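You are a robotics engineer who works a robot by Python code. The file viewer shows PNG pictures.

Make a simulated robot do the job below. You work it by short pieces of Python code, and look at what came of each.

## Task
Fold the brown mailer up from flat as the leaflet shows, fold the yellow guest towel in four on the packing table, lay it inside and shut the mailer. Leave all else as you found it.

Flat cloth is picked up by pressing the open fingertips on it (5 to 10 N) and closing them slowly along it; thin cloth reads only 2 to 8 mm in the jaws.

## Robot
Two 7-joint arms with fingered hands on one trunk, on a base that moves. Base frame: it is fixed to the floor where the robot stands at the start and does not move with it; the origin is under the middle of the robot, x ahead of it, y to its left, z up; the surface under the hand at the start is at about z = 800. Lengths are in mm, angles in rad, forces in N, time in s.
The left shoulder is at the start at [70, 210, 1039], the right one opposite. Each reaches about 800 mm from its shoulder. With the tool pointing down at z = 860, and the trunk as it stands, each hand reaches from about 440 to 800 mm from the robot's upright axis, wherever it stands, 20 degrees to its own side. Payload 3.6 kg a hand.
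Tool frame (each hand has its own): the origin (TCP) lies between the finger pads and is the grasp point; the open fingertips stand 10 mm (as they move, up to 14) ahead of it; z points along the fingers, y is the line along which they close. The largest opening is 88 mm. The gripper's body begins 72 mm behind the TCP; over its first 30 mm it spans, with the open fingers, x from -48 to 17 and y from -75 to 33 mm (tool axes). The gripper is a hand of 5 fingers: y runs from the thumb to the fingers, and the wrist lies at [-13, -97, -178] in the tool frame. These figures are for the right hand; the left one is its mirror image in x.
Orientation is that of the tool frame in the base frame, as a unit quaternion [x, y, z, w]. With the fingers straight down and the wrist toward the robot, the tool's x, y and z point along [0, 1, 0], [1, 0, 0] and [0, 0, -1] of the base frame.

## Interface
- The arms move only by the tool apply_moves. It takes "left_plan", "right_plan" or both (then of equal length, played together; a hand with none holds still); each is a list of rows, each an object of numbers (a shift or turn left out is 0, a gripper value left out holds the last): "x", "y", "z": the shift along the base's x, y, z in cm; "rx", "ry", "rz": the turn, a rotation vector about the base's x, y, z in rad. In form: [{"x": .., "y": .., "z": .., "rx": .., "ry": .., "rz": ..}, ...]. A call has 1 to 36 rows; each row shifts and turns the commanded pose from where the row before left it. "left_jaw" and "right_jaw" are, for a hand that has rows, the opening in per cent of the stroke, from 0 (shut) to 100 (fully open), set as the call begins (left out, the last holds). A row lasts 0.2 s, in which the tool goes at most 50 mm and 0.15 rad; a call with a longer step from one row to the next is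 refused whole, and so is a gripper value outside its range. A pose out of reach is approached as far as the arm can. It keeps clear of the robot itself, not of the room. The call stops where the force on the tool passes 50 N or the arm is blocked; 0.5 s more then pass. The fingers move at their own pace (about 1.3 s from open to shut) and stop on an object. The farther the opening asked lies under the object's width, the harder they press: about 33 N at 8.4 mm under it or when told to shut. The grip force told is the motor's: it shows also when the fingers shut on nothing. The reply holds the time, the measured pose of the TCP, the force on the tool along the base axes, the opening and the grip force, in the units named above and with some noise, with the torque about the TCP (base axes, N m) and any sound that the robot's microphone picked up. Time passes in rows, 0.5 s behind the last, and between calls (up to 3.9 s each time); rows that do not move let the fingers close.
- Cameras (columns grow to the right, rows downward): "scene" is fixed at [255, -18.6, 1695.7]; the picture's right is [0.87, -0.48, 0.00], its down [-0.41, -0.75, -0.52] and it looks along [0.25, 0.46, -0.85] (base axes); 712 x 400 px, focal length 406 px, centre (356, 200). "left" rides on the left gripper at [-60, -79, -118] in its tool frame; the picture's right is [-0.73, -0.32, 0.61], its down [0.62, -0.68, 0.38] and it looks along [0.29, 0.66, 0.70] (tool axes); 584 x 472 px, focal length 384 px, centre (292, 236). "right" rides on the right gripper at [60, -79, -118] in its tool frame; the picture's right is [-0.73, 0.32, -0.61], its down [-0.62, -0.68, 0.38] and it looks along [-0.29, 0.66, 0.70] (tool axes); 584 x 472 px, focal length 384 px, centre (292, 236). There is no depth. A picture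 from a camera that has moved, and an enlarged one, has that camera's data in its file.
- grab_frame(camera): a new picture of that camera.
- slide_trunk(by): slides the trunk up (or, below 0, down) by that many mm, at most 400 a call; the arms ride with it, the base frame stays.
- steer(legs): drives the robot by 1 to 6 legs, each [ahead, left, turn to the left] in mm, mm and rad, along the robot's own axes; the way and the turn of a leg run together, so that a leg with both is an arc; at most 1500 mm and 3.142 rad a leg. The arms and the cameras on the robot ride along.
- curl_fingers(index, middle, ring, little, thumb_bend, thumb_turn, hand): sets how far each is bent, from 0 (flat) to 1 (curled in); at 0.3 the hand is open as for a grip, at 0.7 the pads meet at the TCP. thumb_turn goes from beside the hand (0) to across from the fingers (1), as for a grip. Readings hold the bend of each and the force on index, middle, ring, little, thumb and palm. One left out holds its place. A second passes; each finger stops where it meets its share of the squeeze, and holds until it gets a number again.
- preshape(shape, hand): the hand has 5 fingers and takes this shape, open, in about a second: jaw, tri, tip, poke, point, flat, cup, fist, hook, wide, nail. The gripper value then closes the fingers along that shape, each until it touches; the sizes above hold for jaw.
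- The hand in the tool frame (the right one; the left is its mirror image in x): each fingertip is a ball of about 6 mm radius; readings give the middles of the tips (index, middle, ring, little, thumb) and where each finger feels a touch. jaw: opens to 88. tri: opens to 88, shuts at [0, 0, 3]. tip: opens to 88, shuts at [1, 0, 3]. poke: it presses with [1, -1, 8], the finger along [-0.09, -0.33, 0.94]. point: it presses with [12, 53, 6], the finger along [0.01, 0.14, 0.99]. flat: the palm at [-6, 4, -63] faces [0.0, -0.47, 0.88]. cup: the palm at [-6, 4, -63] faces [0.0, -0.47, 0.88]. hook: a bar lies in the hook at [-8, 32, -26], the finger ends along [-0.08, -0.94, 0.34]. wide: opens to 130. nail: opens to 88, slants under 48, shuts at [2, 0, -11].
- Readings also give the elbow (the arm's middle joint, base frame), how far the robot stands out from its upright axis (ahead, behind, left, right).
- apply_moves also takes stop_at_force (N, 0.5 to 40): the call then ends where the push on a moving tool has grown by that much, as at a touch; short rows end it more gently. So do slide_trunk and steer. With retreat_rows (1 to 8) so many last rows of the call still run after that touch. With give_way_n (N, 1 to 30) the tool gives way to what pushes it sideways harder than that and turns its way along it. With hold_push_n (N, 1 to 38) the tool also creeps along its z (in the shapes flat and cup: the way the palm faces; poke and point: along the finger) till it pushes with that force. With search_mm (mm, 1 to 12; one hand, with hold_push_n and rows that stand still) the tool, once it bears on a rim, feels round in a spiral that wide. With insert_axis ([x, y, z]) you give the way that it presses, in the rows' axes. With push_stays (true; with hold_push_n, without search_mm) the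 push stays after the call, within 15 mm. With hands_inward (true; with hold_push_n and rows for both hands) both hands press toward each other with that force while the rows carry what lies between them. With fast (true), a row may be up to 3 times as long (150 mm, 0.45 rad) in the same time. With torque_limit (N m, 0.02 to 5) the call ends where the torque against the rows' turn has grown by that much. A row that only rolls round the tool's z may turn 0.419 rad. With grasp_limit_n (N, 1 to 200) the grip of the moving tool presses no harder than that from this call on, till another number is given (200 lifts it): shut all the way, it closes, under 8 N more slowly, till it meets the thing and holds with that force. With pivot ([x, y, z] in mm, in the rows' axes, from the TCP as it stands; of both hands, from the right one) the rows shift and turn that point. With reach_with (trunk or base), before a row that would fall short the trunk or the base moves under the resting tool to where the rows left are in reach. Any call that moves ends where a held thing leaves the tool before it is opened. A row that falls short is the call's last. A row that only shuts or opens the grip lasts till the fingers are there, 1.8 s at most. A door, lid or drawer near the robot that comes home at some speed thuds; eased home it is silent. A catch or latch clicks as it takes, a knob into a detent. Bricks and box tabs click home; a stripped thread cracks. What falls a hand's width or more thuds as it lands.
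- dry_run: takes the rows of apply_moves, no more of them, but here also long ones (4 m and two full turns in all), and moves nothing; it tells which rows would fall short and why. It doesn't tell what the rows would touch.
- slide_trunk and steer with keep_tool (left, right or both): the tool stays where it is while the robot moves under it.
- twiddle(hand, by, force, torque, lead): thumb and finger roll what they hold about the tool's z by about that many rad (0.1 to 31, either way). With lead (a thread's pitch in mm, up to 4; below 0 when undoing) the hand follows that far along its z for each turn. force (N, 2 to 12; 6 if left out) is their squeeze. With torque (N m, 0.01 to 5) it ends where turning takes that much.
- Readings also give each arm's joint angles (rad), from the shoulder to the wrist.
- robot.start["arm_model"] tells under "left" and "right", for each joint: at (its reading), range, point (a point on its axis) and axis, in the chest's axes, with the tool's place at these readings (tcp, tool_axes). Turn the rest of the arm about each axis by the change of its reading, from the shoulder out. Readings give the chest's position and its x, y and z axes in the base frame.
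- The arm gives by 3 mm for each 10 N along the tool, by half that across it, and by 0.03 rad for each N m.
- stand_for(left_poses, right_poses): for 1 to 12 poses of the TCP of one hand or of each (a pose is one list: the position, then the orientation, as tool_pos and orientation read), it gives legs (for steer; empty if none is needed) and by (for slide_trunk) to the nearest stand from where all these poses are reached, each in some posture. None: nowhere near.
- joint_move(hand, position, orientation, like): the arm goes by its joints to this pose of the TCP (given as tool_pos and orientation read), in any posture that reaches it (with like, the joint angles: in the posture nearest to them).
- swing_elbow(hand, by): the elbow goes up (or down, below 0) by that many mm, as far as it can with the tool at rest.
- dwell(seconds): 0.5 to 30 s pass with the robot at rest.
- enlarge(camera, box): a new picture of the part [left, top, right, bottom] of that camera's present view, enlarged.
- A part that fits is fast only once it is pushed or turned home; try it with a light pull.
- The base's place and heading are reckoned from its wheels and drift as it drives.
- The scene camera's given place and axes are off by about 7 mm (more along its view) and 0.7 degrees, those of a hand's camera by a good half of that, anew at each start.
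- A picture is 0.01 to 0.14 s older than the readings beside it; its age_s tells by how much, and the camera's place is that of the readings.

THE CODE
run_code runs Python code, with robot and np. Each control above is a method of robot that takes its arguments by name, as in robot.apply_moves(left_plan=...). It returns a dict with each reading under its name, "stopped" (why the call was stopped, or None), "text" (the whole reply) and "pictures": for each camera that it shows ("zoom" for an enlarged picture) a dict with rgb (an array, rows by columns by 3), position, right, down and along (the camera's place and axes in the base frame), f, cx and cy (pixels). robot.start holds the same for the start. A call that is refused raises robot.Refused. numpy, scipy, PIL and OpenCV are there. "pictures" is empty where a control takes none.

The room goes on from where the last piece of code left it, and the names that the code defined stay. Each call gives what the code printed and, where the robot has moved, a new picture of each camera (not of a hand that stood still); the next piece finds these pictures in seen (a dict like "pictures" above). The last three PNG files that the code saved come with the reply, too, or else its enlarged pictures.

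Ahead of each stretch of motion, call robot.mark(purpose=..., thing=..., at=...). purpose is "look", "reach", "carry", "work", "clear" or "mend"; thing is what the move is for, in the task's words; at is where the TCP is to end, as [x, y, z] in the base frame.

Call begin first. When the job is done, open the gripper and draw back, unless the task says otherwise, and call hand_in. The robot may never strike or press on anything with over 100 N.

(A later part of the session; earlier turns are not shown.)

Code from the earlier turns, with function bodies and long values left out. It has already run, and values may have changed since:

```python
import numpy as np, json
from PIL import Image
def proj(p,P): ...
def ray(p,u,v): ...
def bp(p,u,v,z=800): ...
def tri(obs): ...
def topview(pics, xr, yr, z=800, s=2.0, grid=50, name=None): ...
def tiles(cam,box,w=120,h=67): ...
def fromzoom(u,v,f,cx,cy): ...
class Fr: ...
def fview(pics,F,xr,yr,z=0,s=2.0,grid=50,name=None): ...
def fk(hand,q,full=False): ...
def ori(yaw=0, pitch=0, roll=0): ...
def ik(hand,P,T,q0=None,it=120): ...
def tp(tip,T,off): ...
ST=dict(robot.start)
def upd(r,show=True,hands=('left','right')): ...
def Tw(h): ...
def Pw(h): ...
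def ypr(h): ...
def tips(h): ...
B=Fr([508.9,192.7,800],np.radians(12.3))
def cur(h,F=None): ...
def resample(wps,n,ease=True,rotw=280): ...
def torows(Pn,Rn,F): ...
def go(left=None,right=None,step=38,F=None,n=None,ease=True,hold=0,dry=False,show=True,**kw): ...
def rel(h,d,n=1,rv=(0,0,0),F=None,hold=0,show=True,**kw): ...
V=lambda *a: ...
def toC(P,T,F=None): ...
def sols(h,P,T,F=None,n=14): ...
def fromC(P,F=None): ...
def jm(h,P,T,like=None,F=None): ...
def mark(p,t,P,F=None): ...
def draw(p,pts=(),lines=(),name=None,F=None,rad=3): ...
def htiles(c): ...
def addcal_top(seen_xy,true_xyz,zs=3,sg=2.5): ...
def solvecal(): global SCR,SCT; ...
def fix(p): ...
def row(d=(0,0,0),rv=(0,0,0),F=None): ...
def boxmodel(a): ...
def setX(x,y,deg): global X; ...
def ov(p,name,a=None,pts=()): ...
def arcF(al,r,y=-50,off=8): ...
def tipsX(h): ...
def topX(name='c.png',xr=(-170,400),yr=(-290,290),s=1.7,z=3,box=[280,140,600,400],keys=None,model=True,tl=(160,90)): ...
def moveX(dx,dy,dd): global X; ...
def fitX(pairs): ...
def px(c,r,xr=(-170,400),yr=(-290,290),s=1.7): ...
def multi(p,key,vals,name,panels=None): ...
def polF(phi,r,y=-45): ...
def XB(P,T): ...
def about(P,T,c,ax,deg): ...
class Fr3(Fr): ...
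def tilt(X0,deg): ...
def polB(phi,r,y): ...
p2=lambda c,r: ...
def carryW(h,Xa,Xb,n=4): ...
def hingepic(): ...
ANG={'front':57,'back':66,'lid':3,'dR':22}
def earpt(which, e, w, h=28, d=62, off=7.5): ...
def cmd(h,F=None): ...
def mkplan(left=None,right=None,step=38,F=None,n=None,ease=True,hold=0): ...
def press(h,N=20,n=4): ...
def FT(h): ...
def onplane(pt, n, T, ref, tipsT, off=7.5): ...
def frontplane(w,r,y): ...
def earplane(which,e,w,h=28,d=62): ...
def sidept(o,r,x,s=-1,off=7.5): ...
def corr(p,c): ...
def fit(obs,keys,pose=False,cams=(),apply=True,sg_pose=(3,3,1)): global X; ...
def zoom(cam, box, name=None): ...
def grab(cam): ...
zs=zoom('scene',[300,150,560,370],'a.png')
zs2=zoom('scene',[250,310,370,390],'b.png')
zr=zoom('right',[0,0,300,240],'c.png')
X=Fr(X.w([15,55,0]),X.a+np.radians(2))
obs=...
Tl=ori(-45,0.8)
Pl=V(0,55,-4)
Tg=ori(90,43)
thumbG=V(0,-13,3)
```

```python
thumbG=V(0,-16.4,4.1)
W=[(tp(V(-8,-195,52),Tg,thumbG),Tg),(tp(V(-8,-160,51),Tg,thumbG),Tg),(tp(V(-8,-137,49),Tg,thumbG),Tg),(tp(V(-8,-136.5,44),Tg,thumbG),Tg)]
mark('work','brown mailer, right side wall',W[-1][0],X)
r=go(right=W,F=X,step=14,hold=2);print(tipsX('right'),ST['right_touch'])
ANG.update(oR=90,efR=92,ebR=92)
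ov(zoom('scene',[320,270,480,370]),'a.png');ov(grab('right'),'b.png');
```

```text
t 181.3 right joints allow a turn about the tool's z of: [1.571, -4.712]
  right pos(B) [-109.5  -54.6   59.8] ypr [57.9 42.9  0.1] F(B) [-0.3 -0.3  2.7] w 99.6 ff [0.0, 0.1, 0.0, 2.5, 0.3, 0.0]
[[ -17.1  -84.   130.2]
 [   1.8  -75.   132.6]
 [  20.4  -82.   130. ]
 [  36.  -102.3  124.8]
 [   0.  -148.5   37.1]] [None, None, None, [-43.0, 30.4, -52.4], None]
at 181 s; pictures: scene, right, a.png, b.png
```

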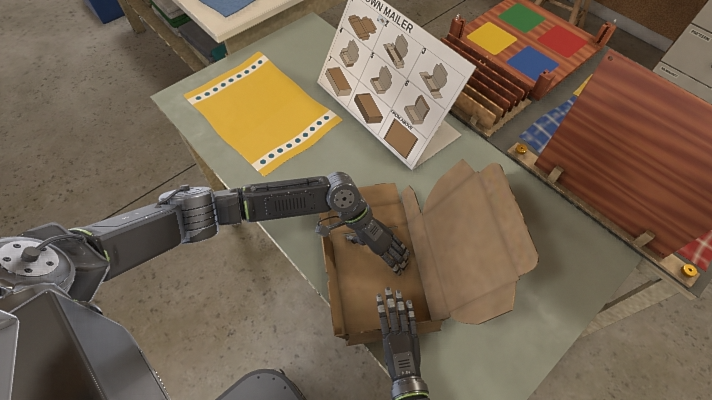

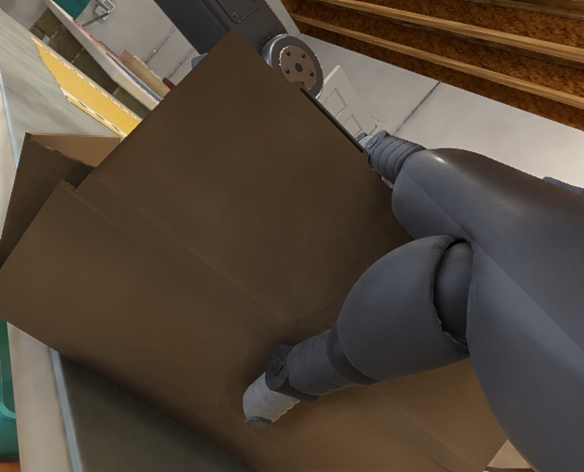

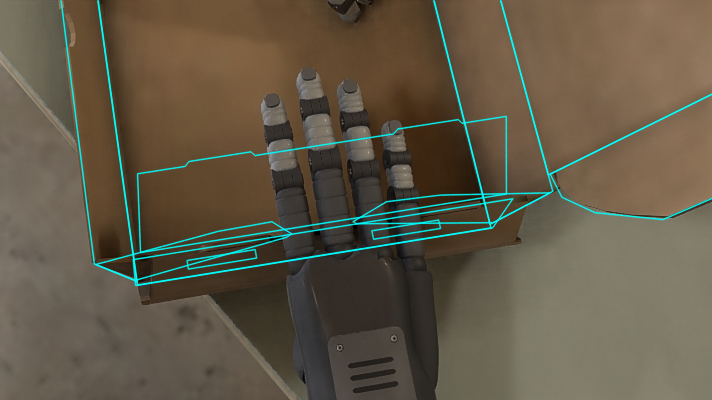

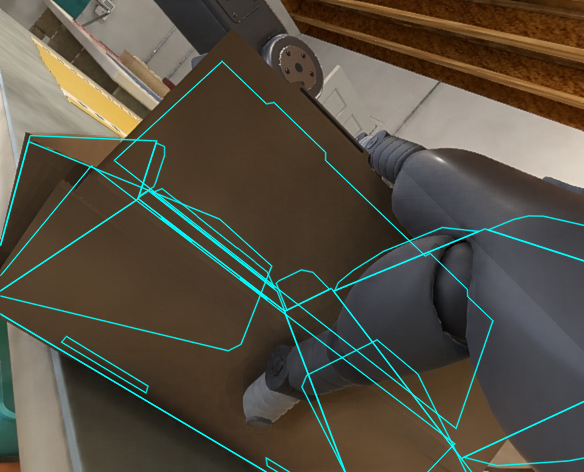

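```python
print(r['text'])
zs=zoom('scene',[320,270,480,370],'a.png');zr=grab('right')
```

```text
clock: 181.3
left_tool_pos: [484.4, 286.0, 795.5]
left_orientation: [0.976, 0.217, 0.004, 0.01]
left_force: [-1.6, 0.1, 18.2]
left_mean force: [-3.06, 0.22, 18.27]
left_still pressing with: 18
left_torque: [-0.01, -0.14, -0.03]
left_gripper_width: 129.2
left_gripper_force: 0.1
left_shape: wide
left_bend: [0.13, 0.15, 0.12, 0.0, 0.0, 1.0]
left_finger forces: [0.0, 8.8, 0.0, 0.1, 8.2, 0.0]
left_fingertips: [[-4.9, 69.8, -11.2], [9.3, 71.5, -10.1], [22.7, 71.0, -14.2], [39.0, 66.3, -33.1], [0.3, -71.4, -13.1]]
left_touch: [-, [8.2, 75.0, -6.0], -, -, [-0.2, -71.2, -8.9]]
left_joint angles: [0.712, 0.419, -0.869, 1.157, 1.342, -1.056, -1.031]
left_elbow: [169.3, 442.3, 1022.8]
right_tool_pos: [413.6, 116.0, 859.8]
right_orientation: [0.16, 0.917, 0.36, 0.062]
right_force: [-0.2, -0.4, 2.7]
right_mean force: [-0.57, -0.49, 0.99]
right_torque: [-0.04, -0.13, -0.02]
right_gripper_width: 99.6
right_gripper_force: 1.3
right_shape: fingers
right_bend: [0.0, 0.0, 0.0, 0.0, 0.19, 1.0]
right_finger forces: [0.0, 0.1, 0.0, 2.5, 0.3, 0.0]
right_fingertips: [[9.9, 80.6, -21.2], [-9.0, 88.8, -16.9], [-27.6, 81.9, -19.9], [-43.1, 63.4, -30.0], [-7.0, -30.0, 3.1]]
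right_touch: [-, -, -, [-43.0, 30.4, -52.4], -]
right_joint angles: [0.084, 0.682, -0.66, 1.826, 1.944, -0.339, -1.41]
right_elbow: [168.8, -280.0, 985.9]
right joints allow a turn about the tool's z of: [1.571, -4.712]
trunk travel left (down, up): [-765.0, 175.0]
robot x, y, heading: [-28.4, 77.0, 0.215]
stands out: [604.0, 267.0, 393.0, 469.0]
chest position: [-28.5, 74.9, 1230.3]
chest axes: [[0.9767, 0.2148, 0.0006], [-0.2148, 0.9767, 0.0005], [-0.0005, -0.0006, 1.0]]
at 181 s; pictures: a.png
```

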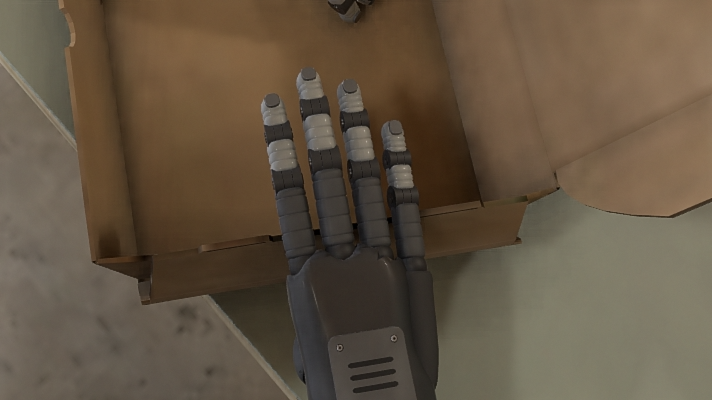

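```python
r=rel('right',(0,0,7),n=2,F=X);print(ST['right_fingertips'][4],ST['right_bend'])
r=upd(robot.curl_fingers(thumb_bend=0.64,hand='right'),hands=['right']);print(ST['right_fingertips'],ST['right_bend'],ST['right_gripper_force'],tipsX('right'))
ov(zoom('scene',[320,270,480,370]),'a.png');ov(grab('right'),'b.png');
```

```text
t 182.3 right joints allow a turn about the tool's z of: [1.396, -4.712]
  right pos(B) [-110.   -54.4   67.6] ypr [57.8 42.8  0.3] F(B) [-0.5 -0.9  0.2] w 104.2 ff [0.0, 0.0, 0.0, 0.1, 0.3, 0.0]
[0.0, -36.2, 3.1] [0.0, 0.0, 0.0, 0.0, 0.2, 1.0]
t 183.5 
  right pos(B) [-109.9  -54.9   67.3] ypr [57.8 42.8  0.3] F(B) [-0.8 -1.6 -1.2] w 90.3 ff [0.1, 0.0, 0.0, 0.0, 1.4, 0.0]
[[9.9, 80.6, -21.2], [-9.0, 88.8, -16.9], [-27.6, 81.9, -19.9], [-45.1, 64.7, -30.8], [0.6, -21.6, 4.1]] [0.0, 0.0, 0.0, 0.0, 0.08, 1.0] 0.7 [[ -17.2  -84.5  137.7]
 [   1.7  -75.5  140. ]
 [  20.3  -82.5  137.5]
 [  37.9 -102.4  133.7]
 [  -7.9 -142.2   49.6]]
at 184 s; pictures: scene, right, a.png, b.png
```

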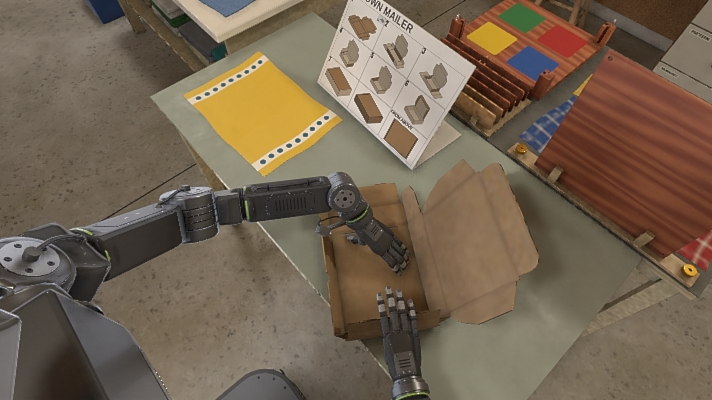

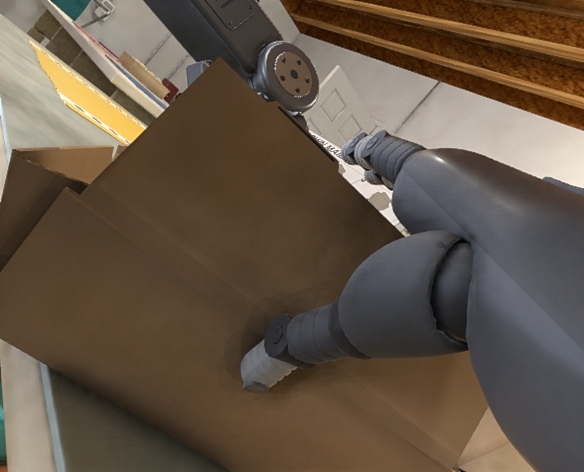

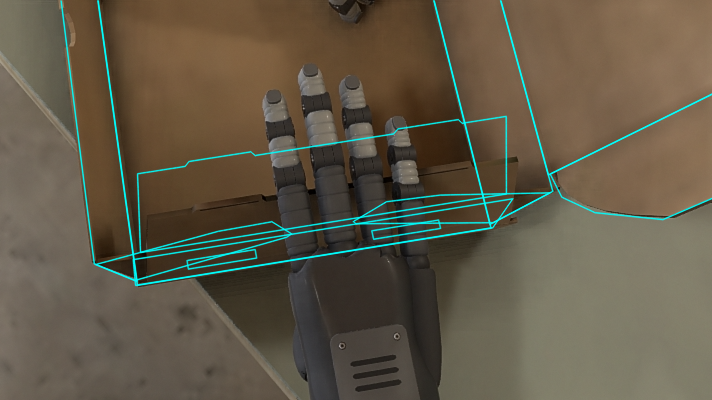

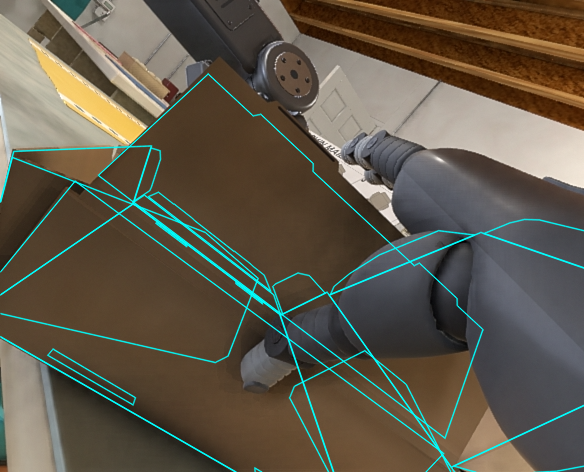

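```python
print(ST['right_fingertips'][4])
r=upd(robot.dwell(seconds=1),hands=['right']);print(ST['right_fingertips'],ST['right_bend'],ST['right_gripper_force'],tipsX('right'))
```

```text
[0.6, -21.6, 4.1]
t 184.5 
  right pos(B) [-109.9  -54.8   67.3] ypr [57.8 42.8  0.3] F(B) [ 0.3 -1.6 -0.5] w 90.2 ff [0.1, 0.1, 0.0, 0.0, 1.4, 0.1]
[[9.9, 80.6, -21.2], [-9.0, 88.8, -16.9], [-27.6, 81.9, -19.9], [-45.1, 64.7, -30.8], [-0.5, -21.5, 3.1]] [0.0, 0.0, 0.0, 0.0, 0.07, 1.0] 0.6 [[ -17.2  -84.4  137.7]
 [   1.6  -75.4  140. ]
 [  20.3  -82.4  137.5]
 [  37.9 -102.3  133.7]
 [  -6.8 -142.7   50.4]]
at 185 s; pictures: scene
```

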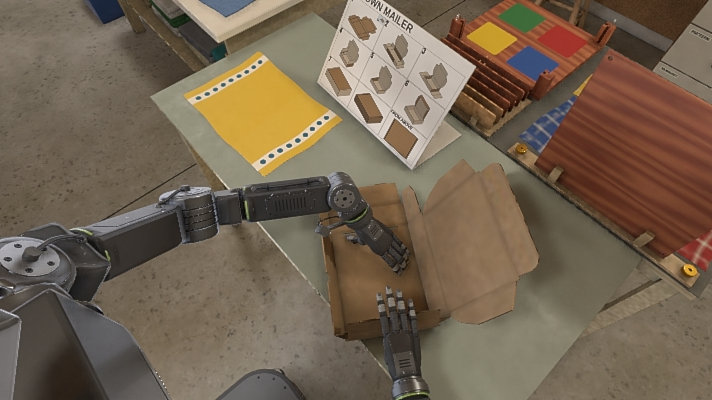

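```python
r=rel('right',(0,8,-2),n=3,F=X,hold=2);print(ST['right_fingertips'],ST['right_bend'],ST['right_gripper_force'],tipsX('right'))
ov(zoom('scene',[320,270,480,370]),'a.png');ov(grab('right'),'b.png');
```

```text
t 185.7 right joints allow a turn about the tool's z of: [1.396, -4.887]
  right pos(B) [-104.1  -46.6   64.6] ypr [57.8 42.8  0.3] F(B) [-1.8 -2.3  1.3] w 88.7 ff [0.1, 0.1, 0.0, 0.0, 2.7, 0.0]
[[9.9, 80.6, -21.2], [-9.0, 88.8, -16.9], [-27.6, 81.9, -19.9], [-45.1, 64.7, -30.8], [1.1, -19.4, 3.5]] [0.0, 0.0, 0.0, 0.0, 0.07, 1.0] 1.3 [[ -16.8  -74.3  135. ]
 [   2.1  -65.3  137.3]
 [  20.7  -72.3  134.8]
 [  38.3  -92.2  131. ]
 [  -7.9 -130.8   48.8]]
at 186 s; pictures: scene, right, a.png, b.png
```

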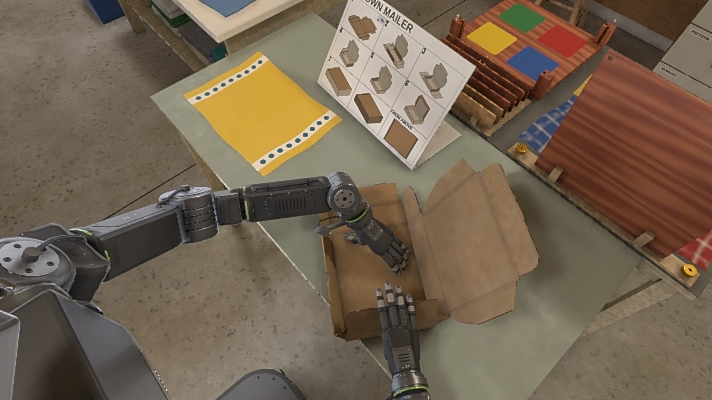

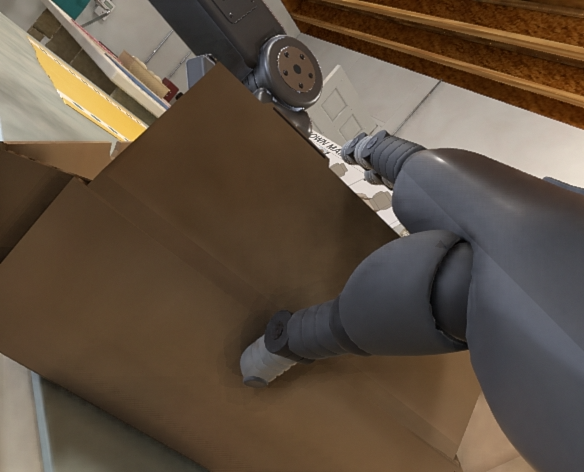

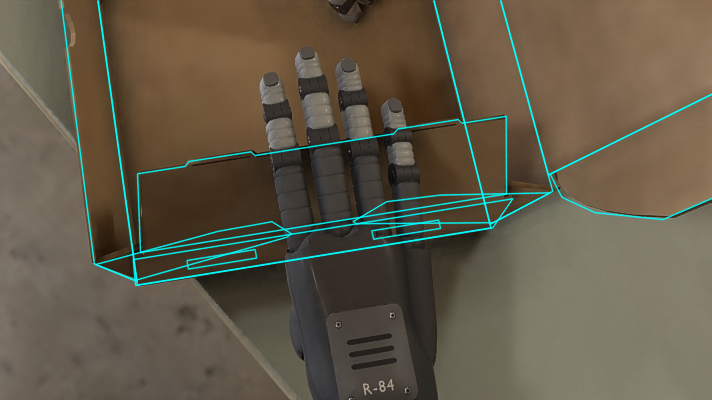

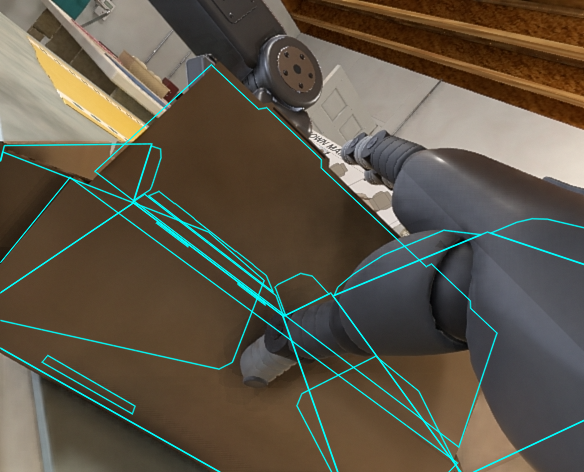

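```python
thumbG=V(0.5,-19.4,3.5)
W=[(tp(V(-8,y,z),ori(90,pt),thumbG),ori(90,pt)) for y,z,pt in[(-131,45,41),(-133,43,33),(-135,41.5,25),(-135.5,40,18),(-135.5,39,12)]]
r=go(right=W,F=X,n=12,hold=3);print(ST['right_fingertips'],ST['right_touch'],ST['right_mean force'],tipsX('right'))
ANG.update(oR=90,sR=33,iR=33,efR=120,ebR=120)
ov(zoom('scene',[320,270,480,370]),'a.png');ov(grab('right'),'b.png');ov(grab('left'),'c.png');
```

```text
t 188.8 right joints allow a turn about the tool's z of: [1.396, -3.491]
  right pos(B) [-106.4  -45.    51.1] ypr [58.  12.3 -0.8] F(B) [-2.3  0.9  7.9] w 88.4 ff [0.0, 0.0, 0.1, 6.5, 3.7, 0.1]
[[9.9, 80.6, -21.2], [-9.0, 88.8, -16.9], [-27.6, 81.9, -19.9], [-45.0, 64.9, -32.1], [1.3, -20.4, 4.0]] [None, None, None, [-44.2, 47.0, -40.7], [1.6, -9.5, -10.3]] [-1.36, 0.15, 9.17] [[ -20.2  -44.6   88.8]
 [  -1.3  -35.6   86.6]
 [  17.3  -43.    88.3]
 [  34.6  -62.1   96.9]
 [ -10.8 -137.9   42.8]]
at 189 s; pictures: scene, right, a.png, b.png, c.png
```

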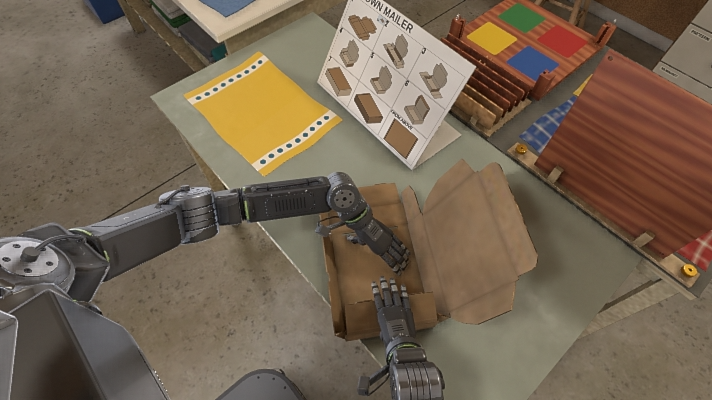

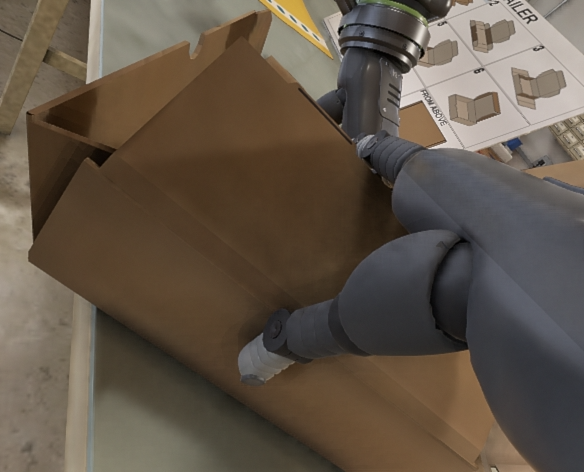

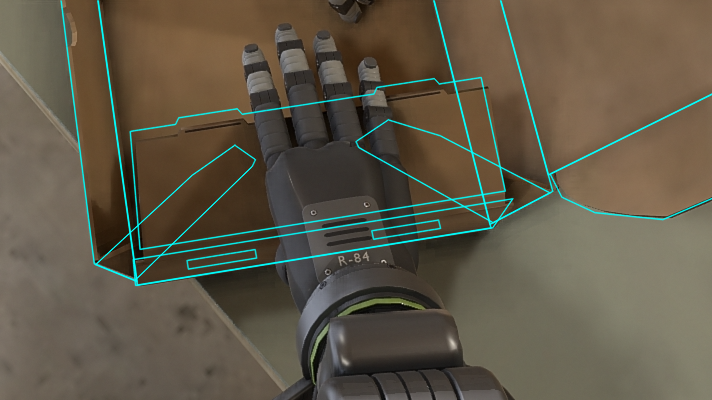

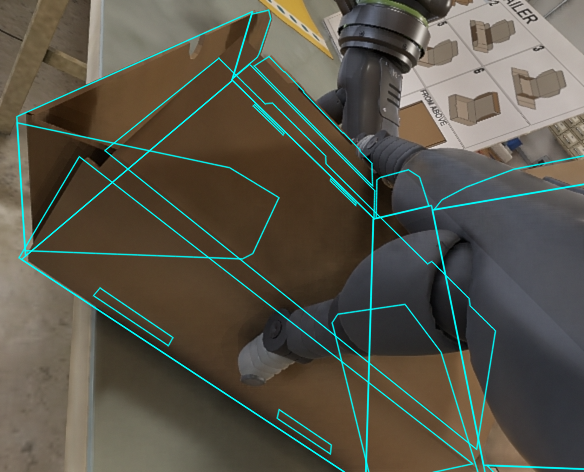

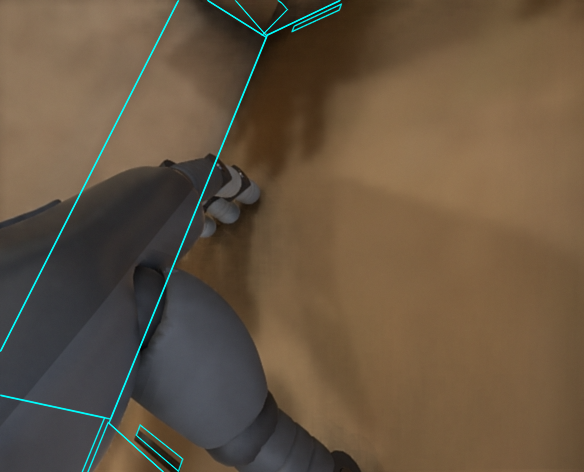

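```python
W=[(tp(V(-9,-138.5,33),ori(90,9),thumbG),ori(90,9))]
r=go(right=W,F=X,n=4,hold=3,ease=False);print(ST['right_fingertips'],ST['right_touch'],ST['right_mean force'],tipsX('right'))
zs=zoom('scene',[320,270,480,370],'a.png');zr=grab('right');Image.fromarray(zr['rgb']).save('b.png')
```

```text
t 190.3 right joints allow a turn about the tool's z of: [1.396, -3.316]
  right pos(B) [-106.3  -44.8   40.6] ypr [57.9  9.2 -0. ] F(B) [-1.3  1.7  6.4] w 92.9 ff [3.2, 0.0, 0.8, 3.9, 1.9, 0.0]
[[9.8, 82.6, -21.9], [-9.0, 88.8, -16.9], [-27.1, 82.7, -21.6], [-49.5, 69.6, -40.4], [23.0, -22.1, 1.8]] [[9.9, 50.4, -44.0], None, [-27.2, 50.2, -43.8], [-47.1, 51.5, -44.1], [18.7, -11.2, -14.3]] [-2.27, 2.06, 6.38] [[ -19.8  -40.6   75.4]
 [  -1.1  -33.6   71.5]
 [  17.1  -40.3   75.2]
 [  39.5  -56.1   91.6]
 [ -32.5 -140.2   35.3]]
at 190 s; pictures: scene, right, a.png, b.png
```

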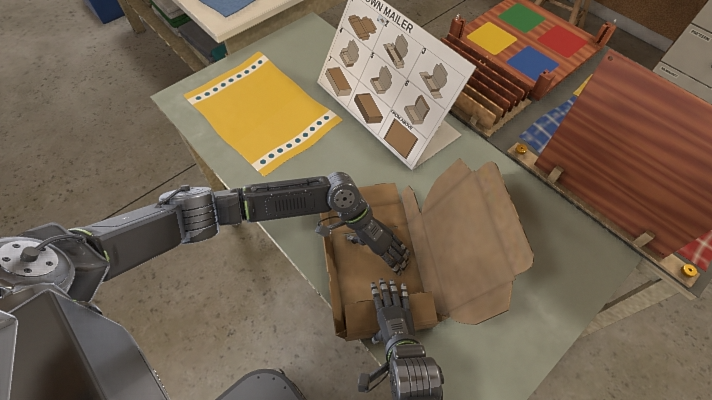

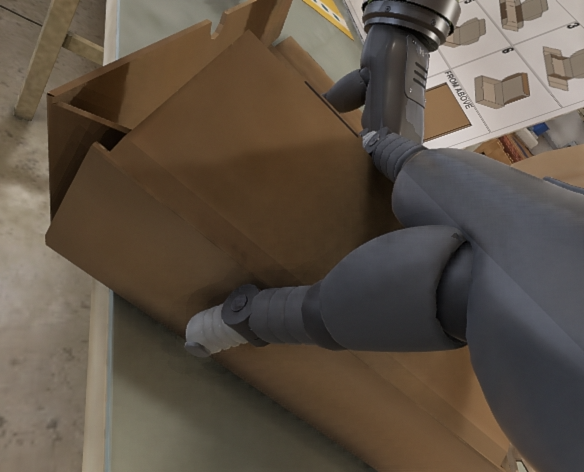

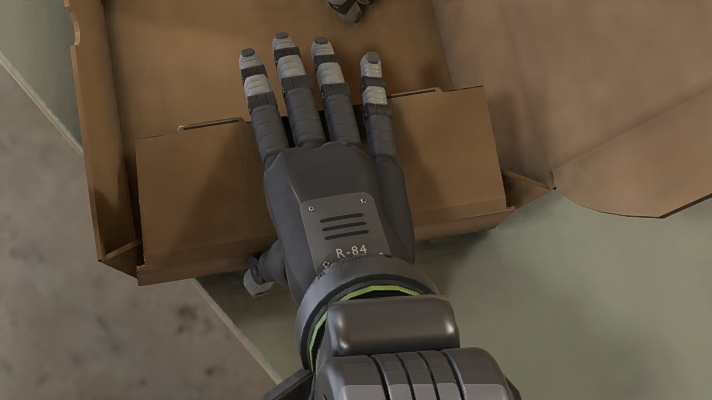

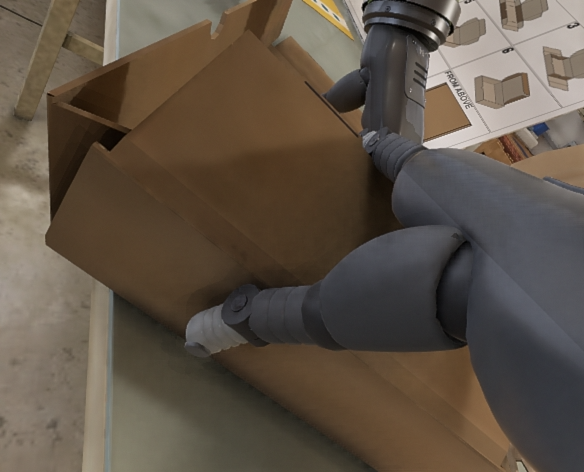

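```python
obs=[(zs,None,(135,139),'iR',1),(zs,None,(484,86),'iR',10),(zs,None,(137,266),'oR',1),(zs,None,(514,207),'oR',2),(zs,None,(139,285),'oR',0),(zs,None,(96,261),'front',1),(zs,None,(554,189),'back',1),(zs,None,(138,242),'efR',(4,5)),(zs,None,(504,171),'ebR',(4,5)),
(zr,'right',(49,96),'front',1),(zr,'right',(47,243),'oR',0),(zr,'right',(95,143),'oR',1),(zr,'right',(249,30),'iR',1),(zr,'right',(129,130),'efR',(4,5))]
fit(obs,['oR','sR','iR','efR','ebR','front','back'],pose=True,sg_pose=(2,2,0.5));print(B.l(X.o),np.degrees(X.a-B.a))
```

```text
{'oR': 85.9, 'sR': 34.7, 'iR': 30.8, 'efR': 106.2, 'ebR': 114.9, 'front': 70.6, 'back': 65.9} pose [1.2 1.1 0. ] -0.1 {}
res [0.7 1.6 0.5 1.4 1.5 0.8 0.2 1.1 0.  1.7 1.3 1.  1.  1.7]
[-33.13713077  50.55479105   0.        ] -32.43966115541391
at 190 s; pictures: none, as the robot has not moved
```

```python
r=rel('right',(0,4,-4),n=3,F=X,hold=2);print(ST['right_fingertips'],ST['right_mean force'])
lw=V(9.7,70.6,-10.8)
def lidtop(w,extra=0,lid=-4):
    a=np.radians(w);b=np.radians(w+lid+extra);return V(96+58.5*np.cos(a)+241.5*np.cos(b),0,1.9+58.5*np.sin(a)+241.5*np.sin(b))
Th=ori(-12,0)
print(lidtop(66),lidtop(90))
P0,T0_=cmd('left',X)
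Wup=[(P0+[0,0,25],T0_),(tp(V(85,10,140),ori(-30,3),lw),ori(-30,3)),(tp(V(170,-15,285),ori(-15,5),lw),ori(-15,5)),(tp(V(235,-25,298),Th,lw),Th),(tp(V(256,-25,280),Th,lw),Th),(tp(V(256,-25,250),Th,lw),Th)]
Wpull=[(tp(lidtop(w,ex)+[18,-25,-20],Th,lw),Th) for w,ex in[(66,0),(72,1),(78,3),(84,5),(90,8)]]
go(left=Wup+Wpull,F=X,dry=True,step=30)
zs=zoom('scene',[320,270,480,370]);ov(zs,'a.png');
```

```text
t 191.9 right joints allow a turn about the tool's z of: [1.396, -3.316]
  right pos(B) [-103.5  -43.3   38. ] ypr [58.3  9.1  0. ] F(B) [-0.3 -0.   8.1] w 94.6 ff [1.1, 0.0, 0.0, 7.2, 4.8, 0.1]
[[9.1, 80.3, -20.7], [-9.0, 88.8, -16.9], [-27.6, 82.3, -20.5], [-44.0, 65.5, -32.3], [22.5, -24.2, 1.5]] [-0.58, 0.8, 8.76]
[233.17147603   0.         268.57425295] [112.84618841   0.         301.31171814]
DRY 21 every row is in reach
left fingertips at the last pose, as now bent (base frame): [[538.0, 166.0, 1079.0], [547.0, 177.0, 1078.0], [554.0, 189.0, 1081.0], [559.0, 205.0, 1100.0], [422.0, 245.0, 1080.0]]
at 192 s; pictures: scene, right, a.png
```

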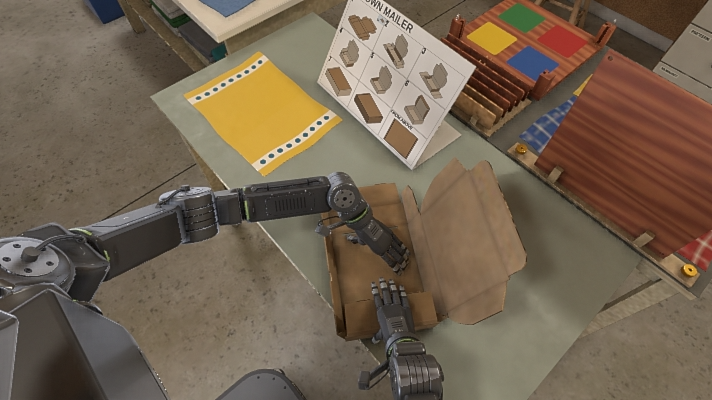

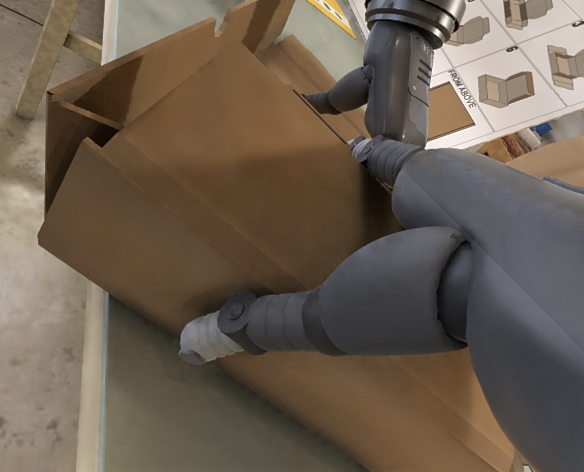

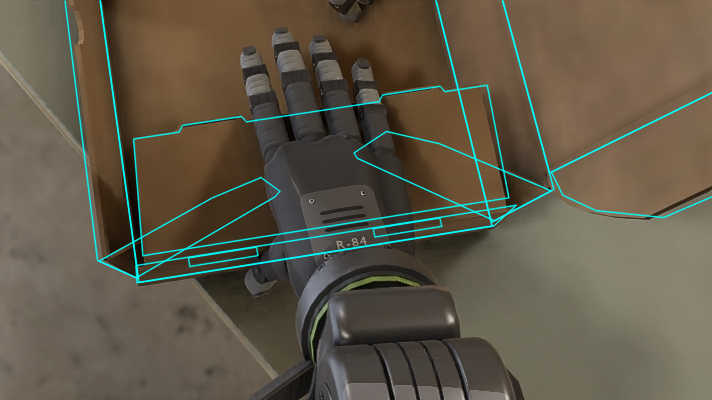

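```python
mark('reach','brown mailer, lid',Wup[-1][0],X)
Wup=[(P0+[0,0,25],T0_),(tp(V(80,10,140),ori(-30,3),lw),ori(-30,3)),(tp(V(160,-15,290),ori(-15,5),lw),ori(-15,5)),(tp(V(215,-25,305),Th,lw),Th),(tp(V(245,-25,295),Th,lw),Th)]
r=go(left=Wup,F=X,step=36,hold=1);print(tipsX('left'),ST['right_force'],ST['right_finger forces'])
zs=zoom('scene',[300,140,560,370]);ov(zs,'a.png');ov(grab('right'),'b.png');ov(grab('left'),'c.png');
```

```text
t 195.4 left joints allow a turn about the tool's z of: [0.524, -1.396]
  left pos(B) [ 99.7 -56.8 279.8] ypr [-44.7  -0.1  -0.2] F(B) [-0.   0.4  0. ] w 129.0 ff [0.0, 0.1, 0.1, 0.0, 0.1, 0.0]
[[236.9 -38.9 290.9]
 [241.6 -25.7 290.4]
 [243.9 -12.2 293.8]
 [242.8   4.8 312.6]
 [100.4  -4.4 292.7]] [0.6, 0.0, 5.0] [0.1, 0.1, 0.9, 7.8, 6.6, 0.0]
at 196 s; pictures: scene, right, left, a.png, b.png, c.png
```

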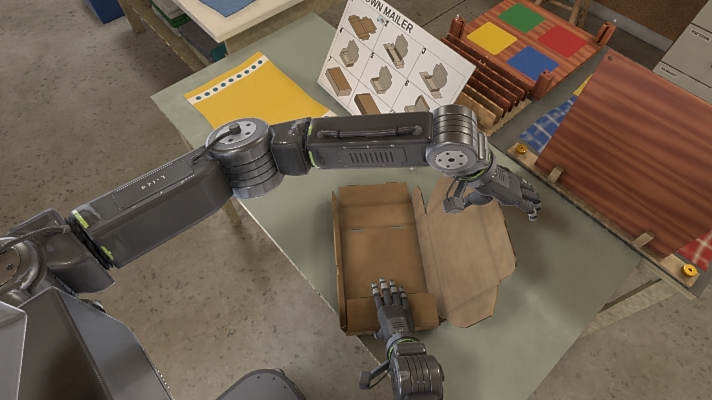

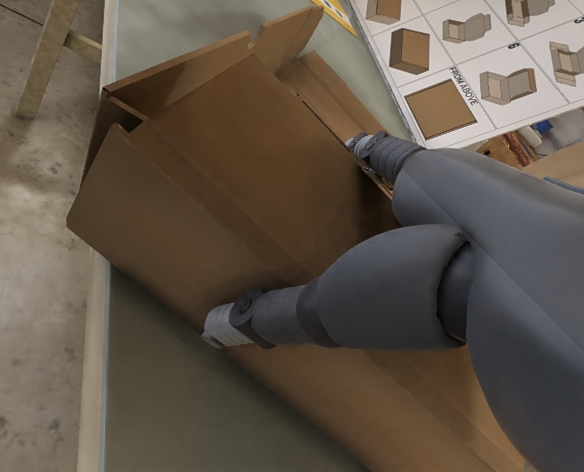

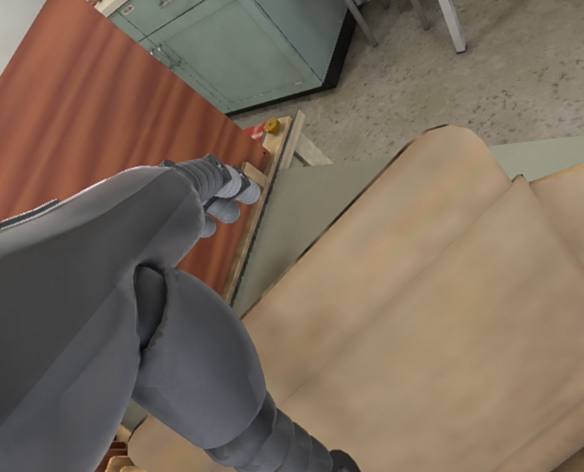

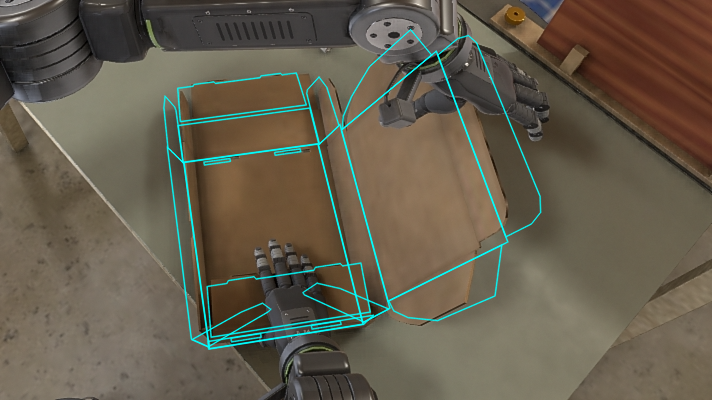

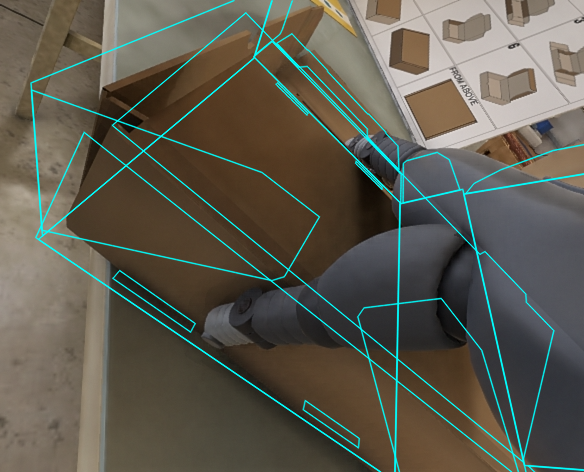

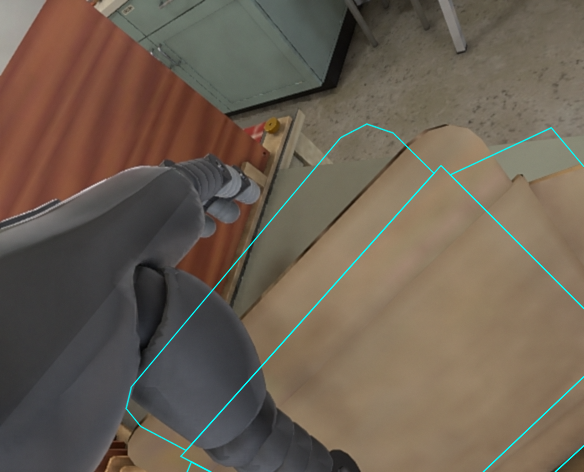

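```python
zs=zoom('scene',[320,170,530,350],'a.png');zs2=zoom('scene',[330,280,460,350],'b.png');zr=zoom('right',[40,0,360,260],'c.png');zl=grab('left')
```

```text
at 196 s; pictures: a.png, b.png, c.png
```

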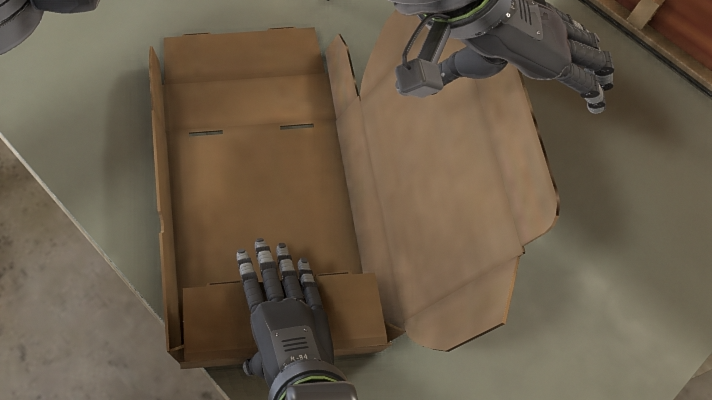

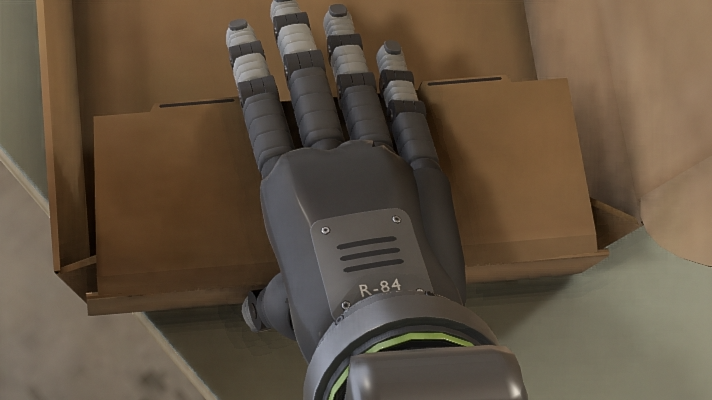

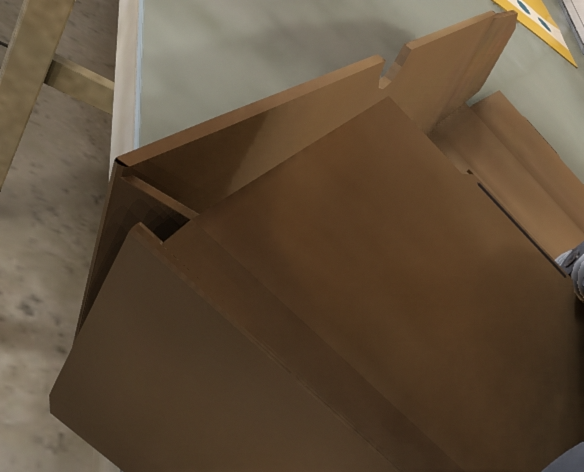

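```python
s=grab('scene');Image.fromarray(s['rgb']).resize((1424,800),Image.LANCZOS).save('a.png')
zr0=grab('right');Image.fromarray(zr0['rgb']).save('b.png')
zl0=grab('left');Image.fromarray(zl0['rgb']).save('c.png')
```

```text
at 196 s; pictures: a.png, b.png, c.png
```

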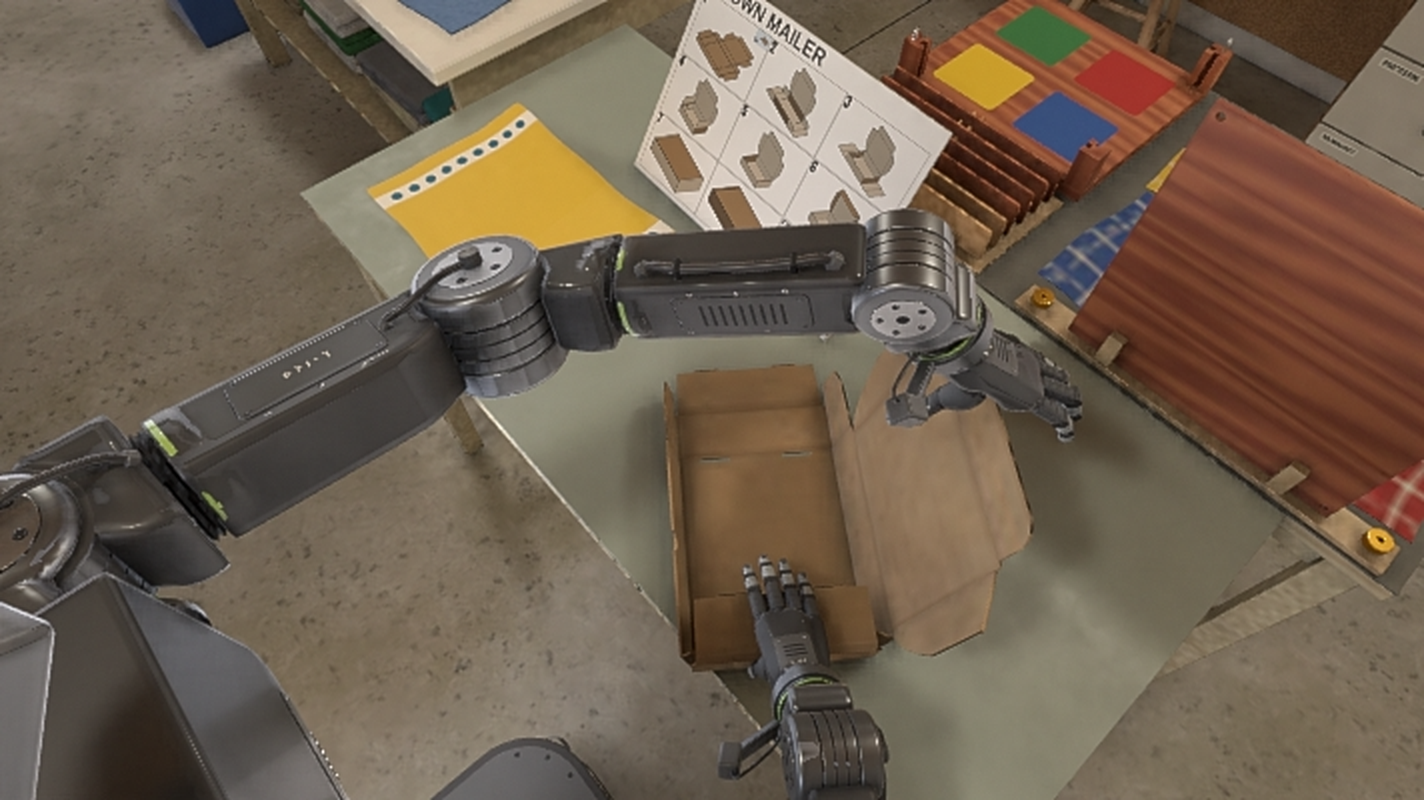

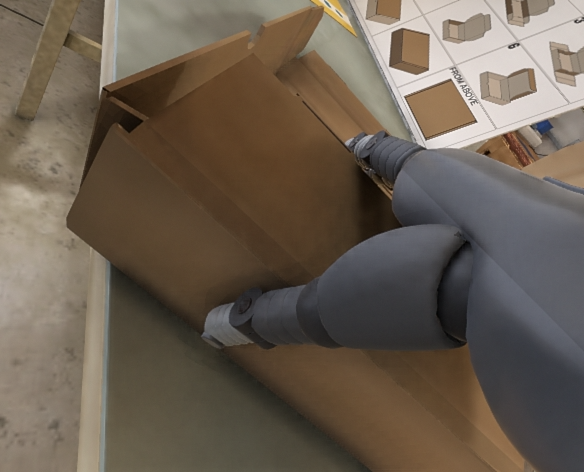

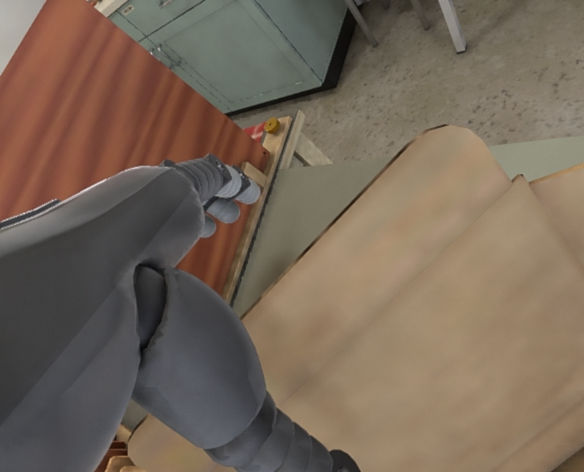

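```python
obs=[(zs,None,(163,38),'iL',1),(zs,None,(314,28),'iL',10),(zs,None,(523,250),'lid',1),
(zs,None,(190,133),'slotL0',0),(zs,None,(313,126),'slotL1',1),
(zs2,None,(94,117),'iR',1),(zs2,None,(568,79),'iR',10),(zs2,None,(86,301),'oR',1),(zs2,None,(607,254),'oR',2),(zs2,None,(56,272),'front',1),(zs2,None,(642,224),'back',1),
(zr,None,(119,162),'front',1),(zr,None,(138,224),'oR',1),(zr,None,(50,410),'oR',0),(zr,None,(388,97),'iR',1),(zl,None,(519,176),'lid',1),
(zr,None,(195,216),'efR',(4,5)),(zs2,None,(94,258),'efR',(4,5)),(zs2,None,(591,200),'ebR',(4,5))]
fit(obs,['front','back','lid','oR','sR','iR','efR','ebR'],pose=True,sg_pose=(10,10,5))
print(B.l(X.o),np.degrees(X.a-B.a))
ov(zs,'a.png');ov(zs2,'b.png');ov(zr,'c.png')
print(tipsX('right'),tipsX('left'))
```

```text
{'front': 79.4, 'back': 74.9, 'lid': -1.1, 'oR': 82.5, 'sR': 52.8, 'iR': 29.5, 'efR': 109.6, 'ebR': 119.6} pose [11.1  3.7  0. ] -3.95 {}
res [1.9 2.8 3.1 2.4 0.9 1.2 1.3 1.7 1.8 0.1 0.3 1.8 2.1 1.3 1.7 3.4 1.5 0.8
 0. ]
[-21.73613893  47.72178898   0.        ] -36.390311463265775
[[ -27.   -45.7   69.3]
 [  -8.9  -36.2   66. ]
 [   9.8  -43.2   65. ]
 [  24.9  -60.4   74.6]
 [ -27.8 -139.1   27.7]] [[ 2.282e+02 -2.700e+01  2.909e+02]
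 [ 2.319e+02 -1.350e+01  2.904e+02]
 [ 2.333e+02  2.000e-01  2.938e+02]
 [ 2.311e+02  1.700e+01  3.126e+02]
 [ 8.960e+01 -2.000e+00  2.927e+02]]
at 196 s; pictures: a.png, b.png, c.png
```

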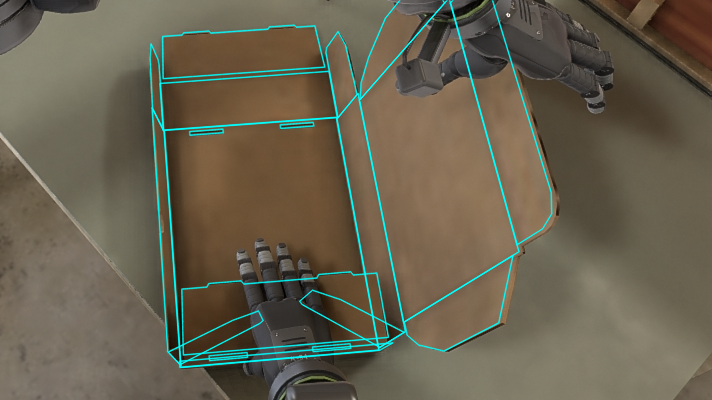

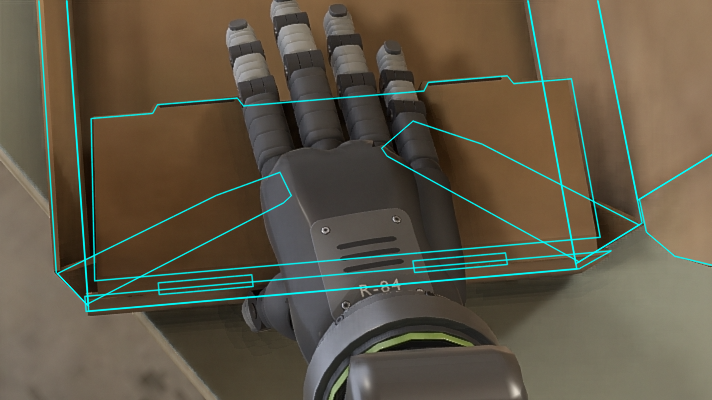

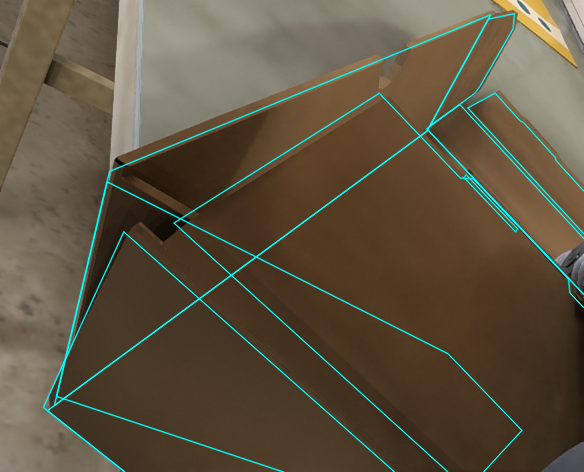

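```python
P0,Th=cur('left',X)
def lidpt(deg,r,y=-20,off=7.5):
    a=np.radians(deg);return V(96+r*np.cos(a)+off*np.sin(a),y,1.9+r*np.sin(a)-off*np.cos(a))
wp=[(tp(lidpt(72,280,off=16),Th,lw),Th)]+[(tp(lidpt(d,278),Th,lw),Th) for d in (78,85,93)]
mark('work','lid and back wall of the mailer, upright to free the rear ear',wp[-1][0],X)
go(left=wp,F=X,step=22,hold=1)
print(tipsX('left'));upd(ST,True,['right'])
zs2=zoom('scene',[330,280,460,350],'a.png');zs=zoom('scene',[320,170,530,350],'b.png');zr=zoom('right',[40,0,360,260],'c.png')
```

```text
t 197.9 left joints allow a turn about the tool's z of: [1.396, -2.094]
  left pos(B) [-15.8  21.3 270.1] ypr [-44.6  -0.2  -0. ] F(B) [ 1.1 -0.   0.1] w 129.6 ff [0.9, 0.0, 0.1, 0.0, 0.0, 0.1]
[[ 91.1 -33.6 282.7]
 [ 92.6 -19.1 280.7]
 [ 94.   -5.4 284.1]
 [ 91.7  11.4 303. ]
 [-49.7  -7.8 283.1]]
t 197.9 left joints allow a turn about the tool's z of: [1.396, -2.094]
  right pos(B) [-102.9  -43.7   34.5] ypr [58.   8.9  0.3] F(B) [-0.1  0.3  3.1] w 79.0 ff [1.3, 0.0, 0.1, 3.0, 2.8, 0.1]
at 198 s; pictures: scene, right, left, a.png, b.png, c.png
```

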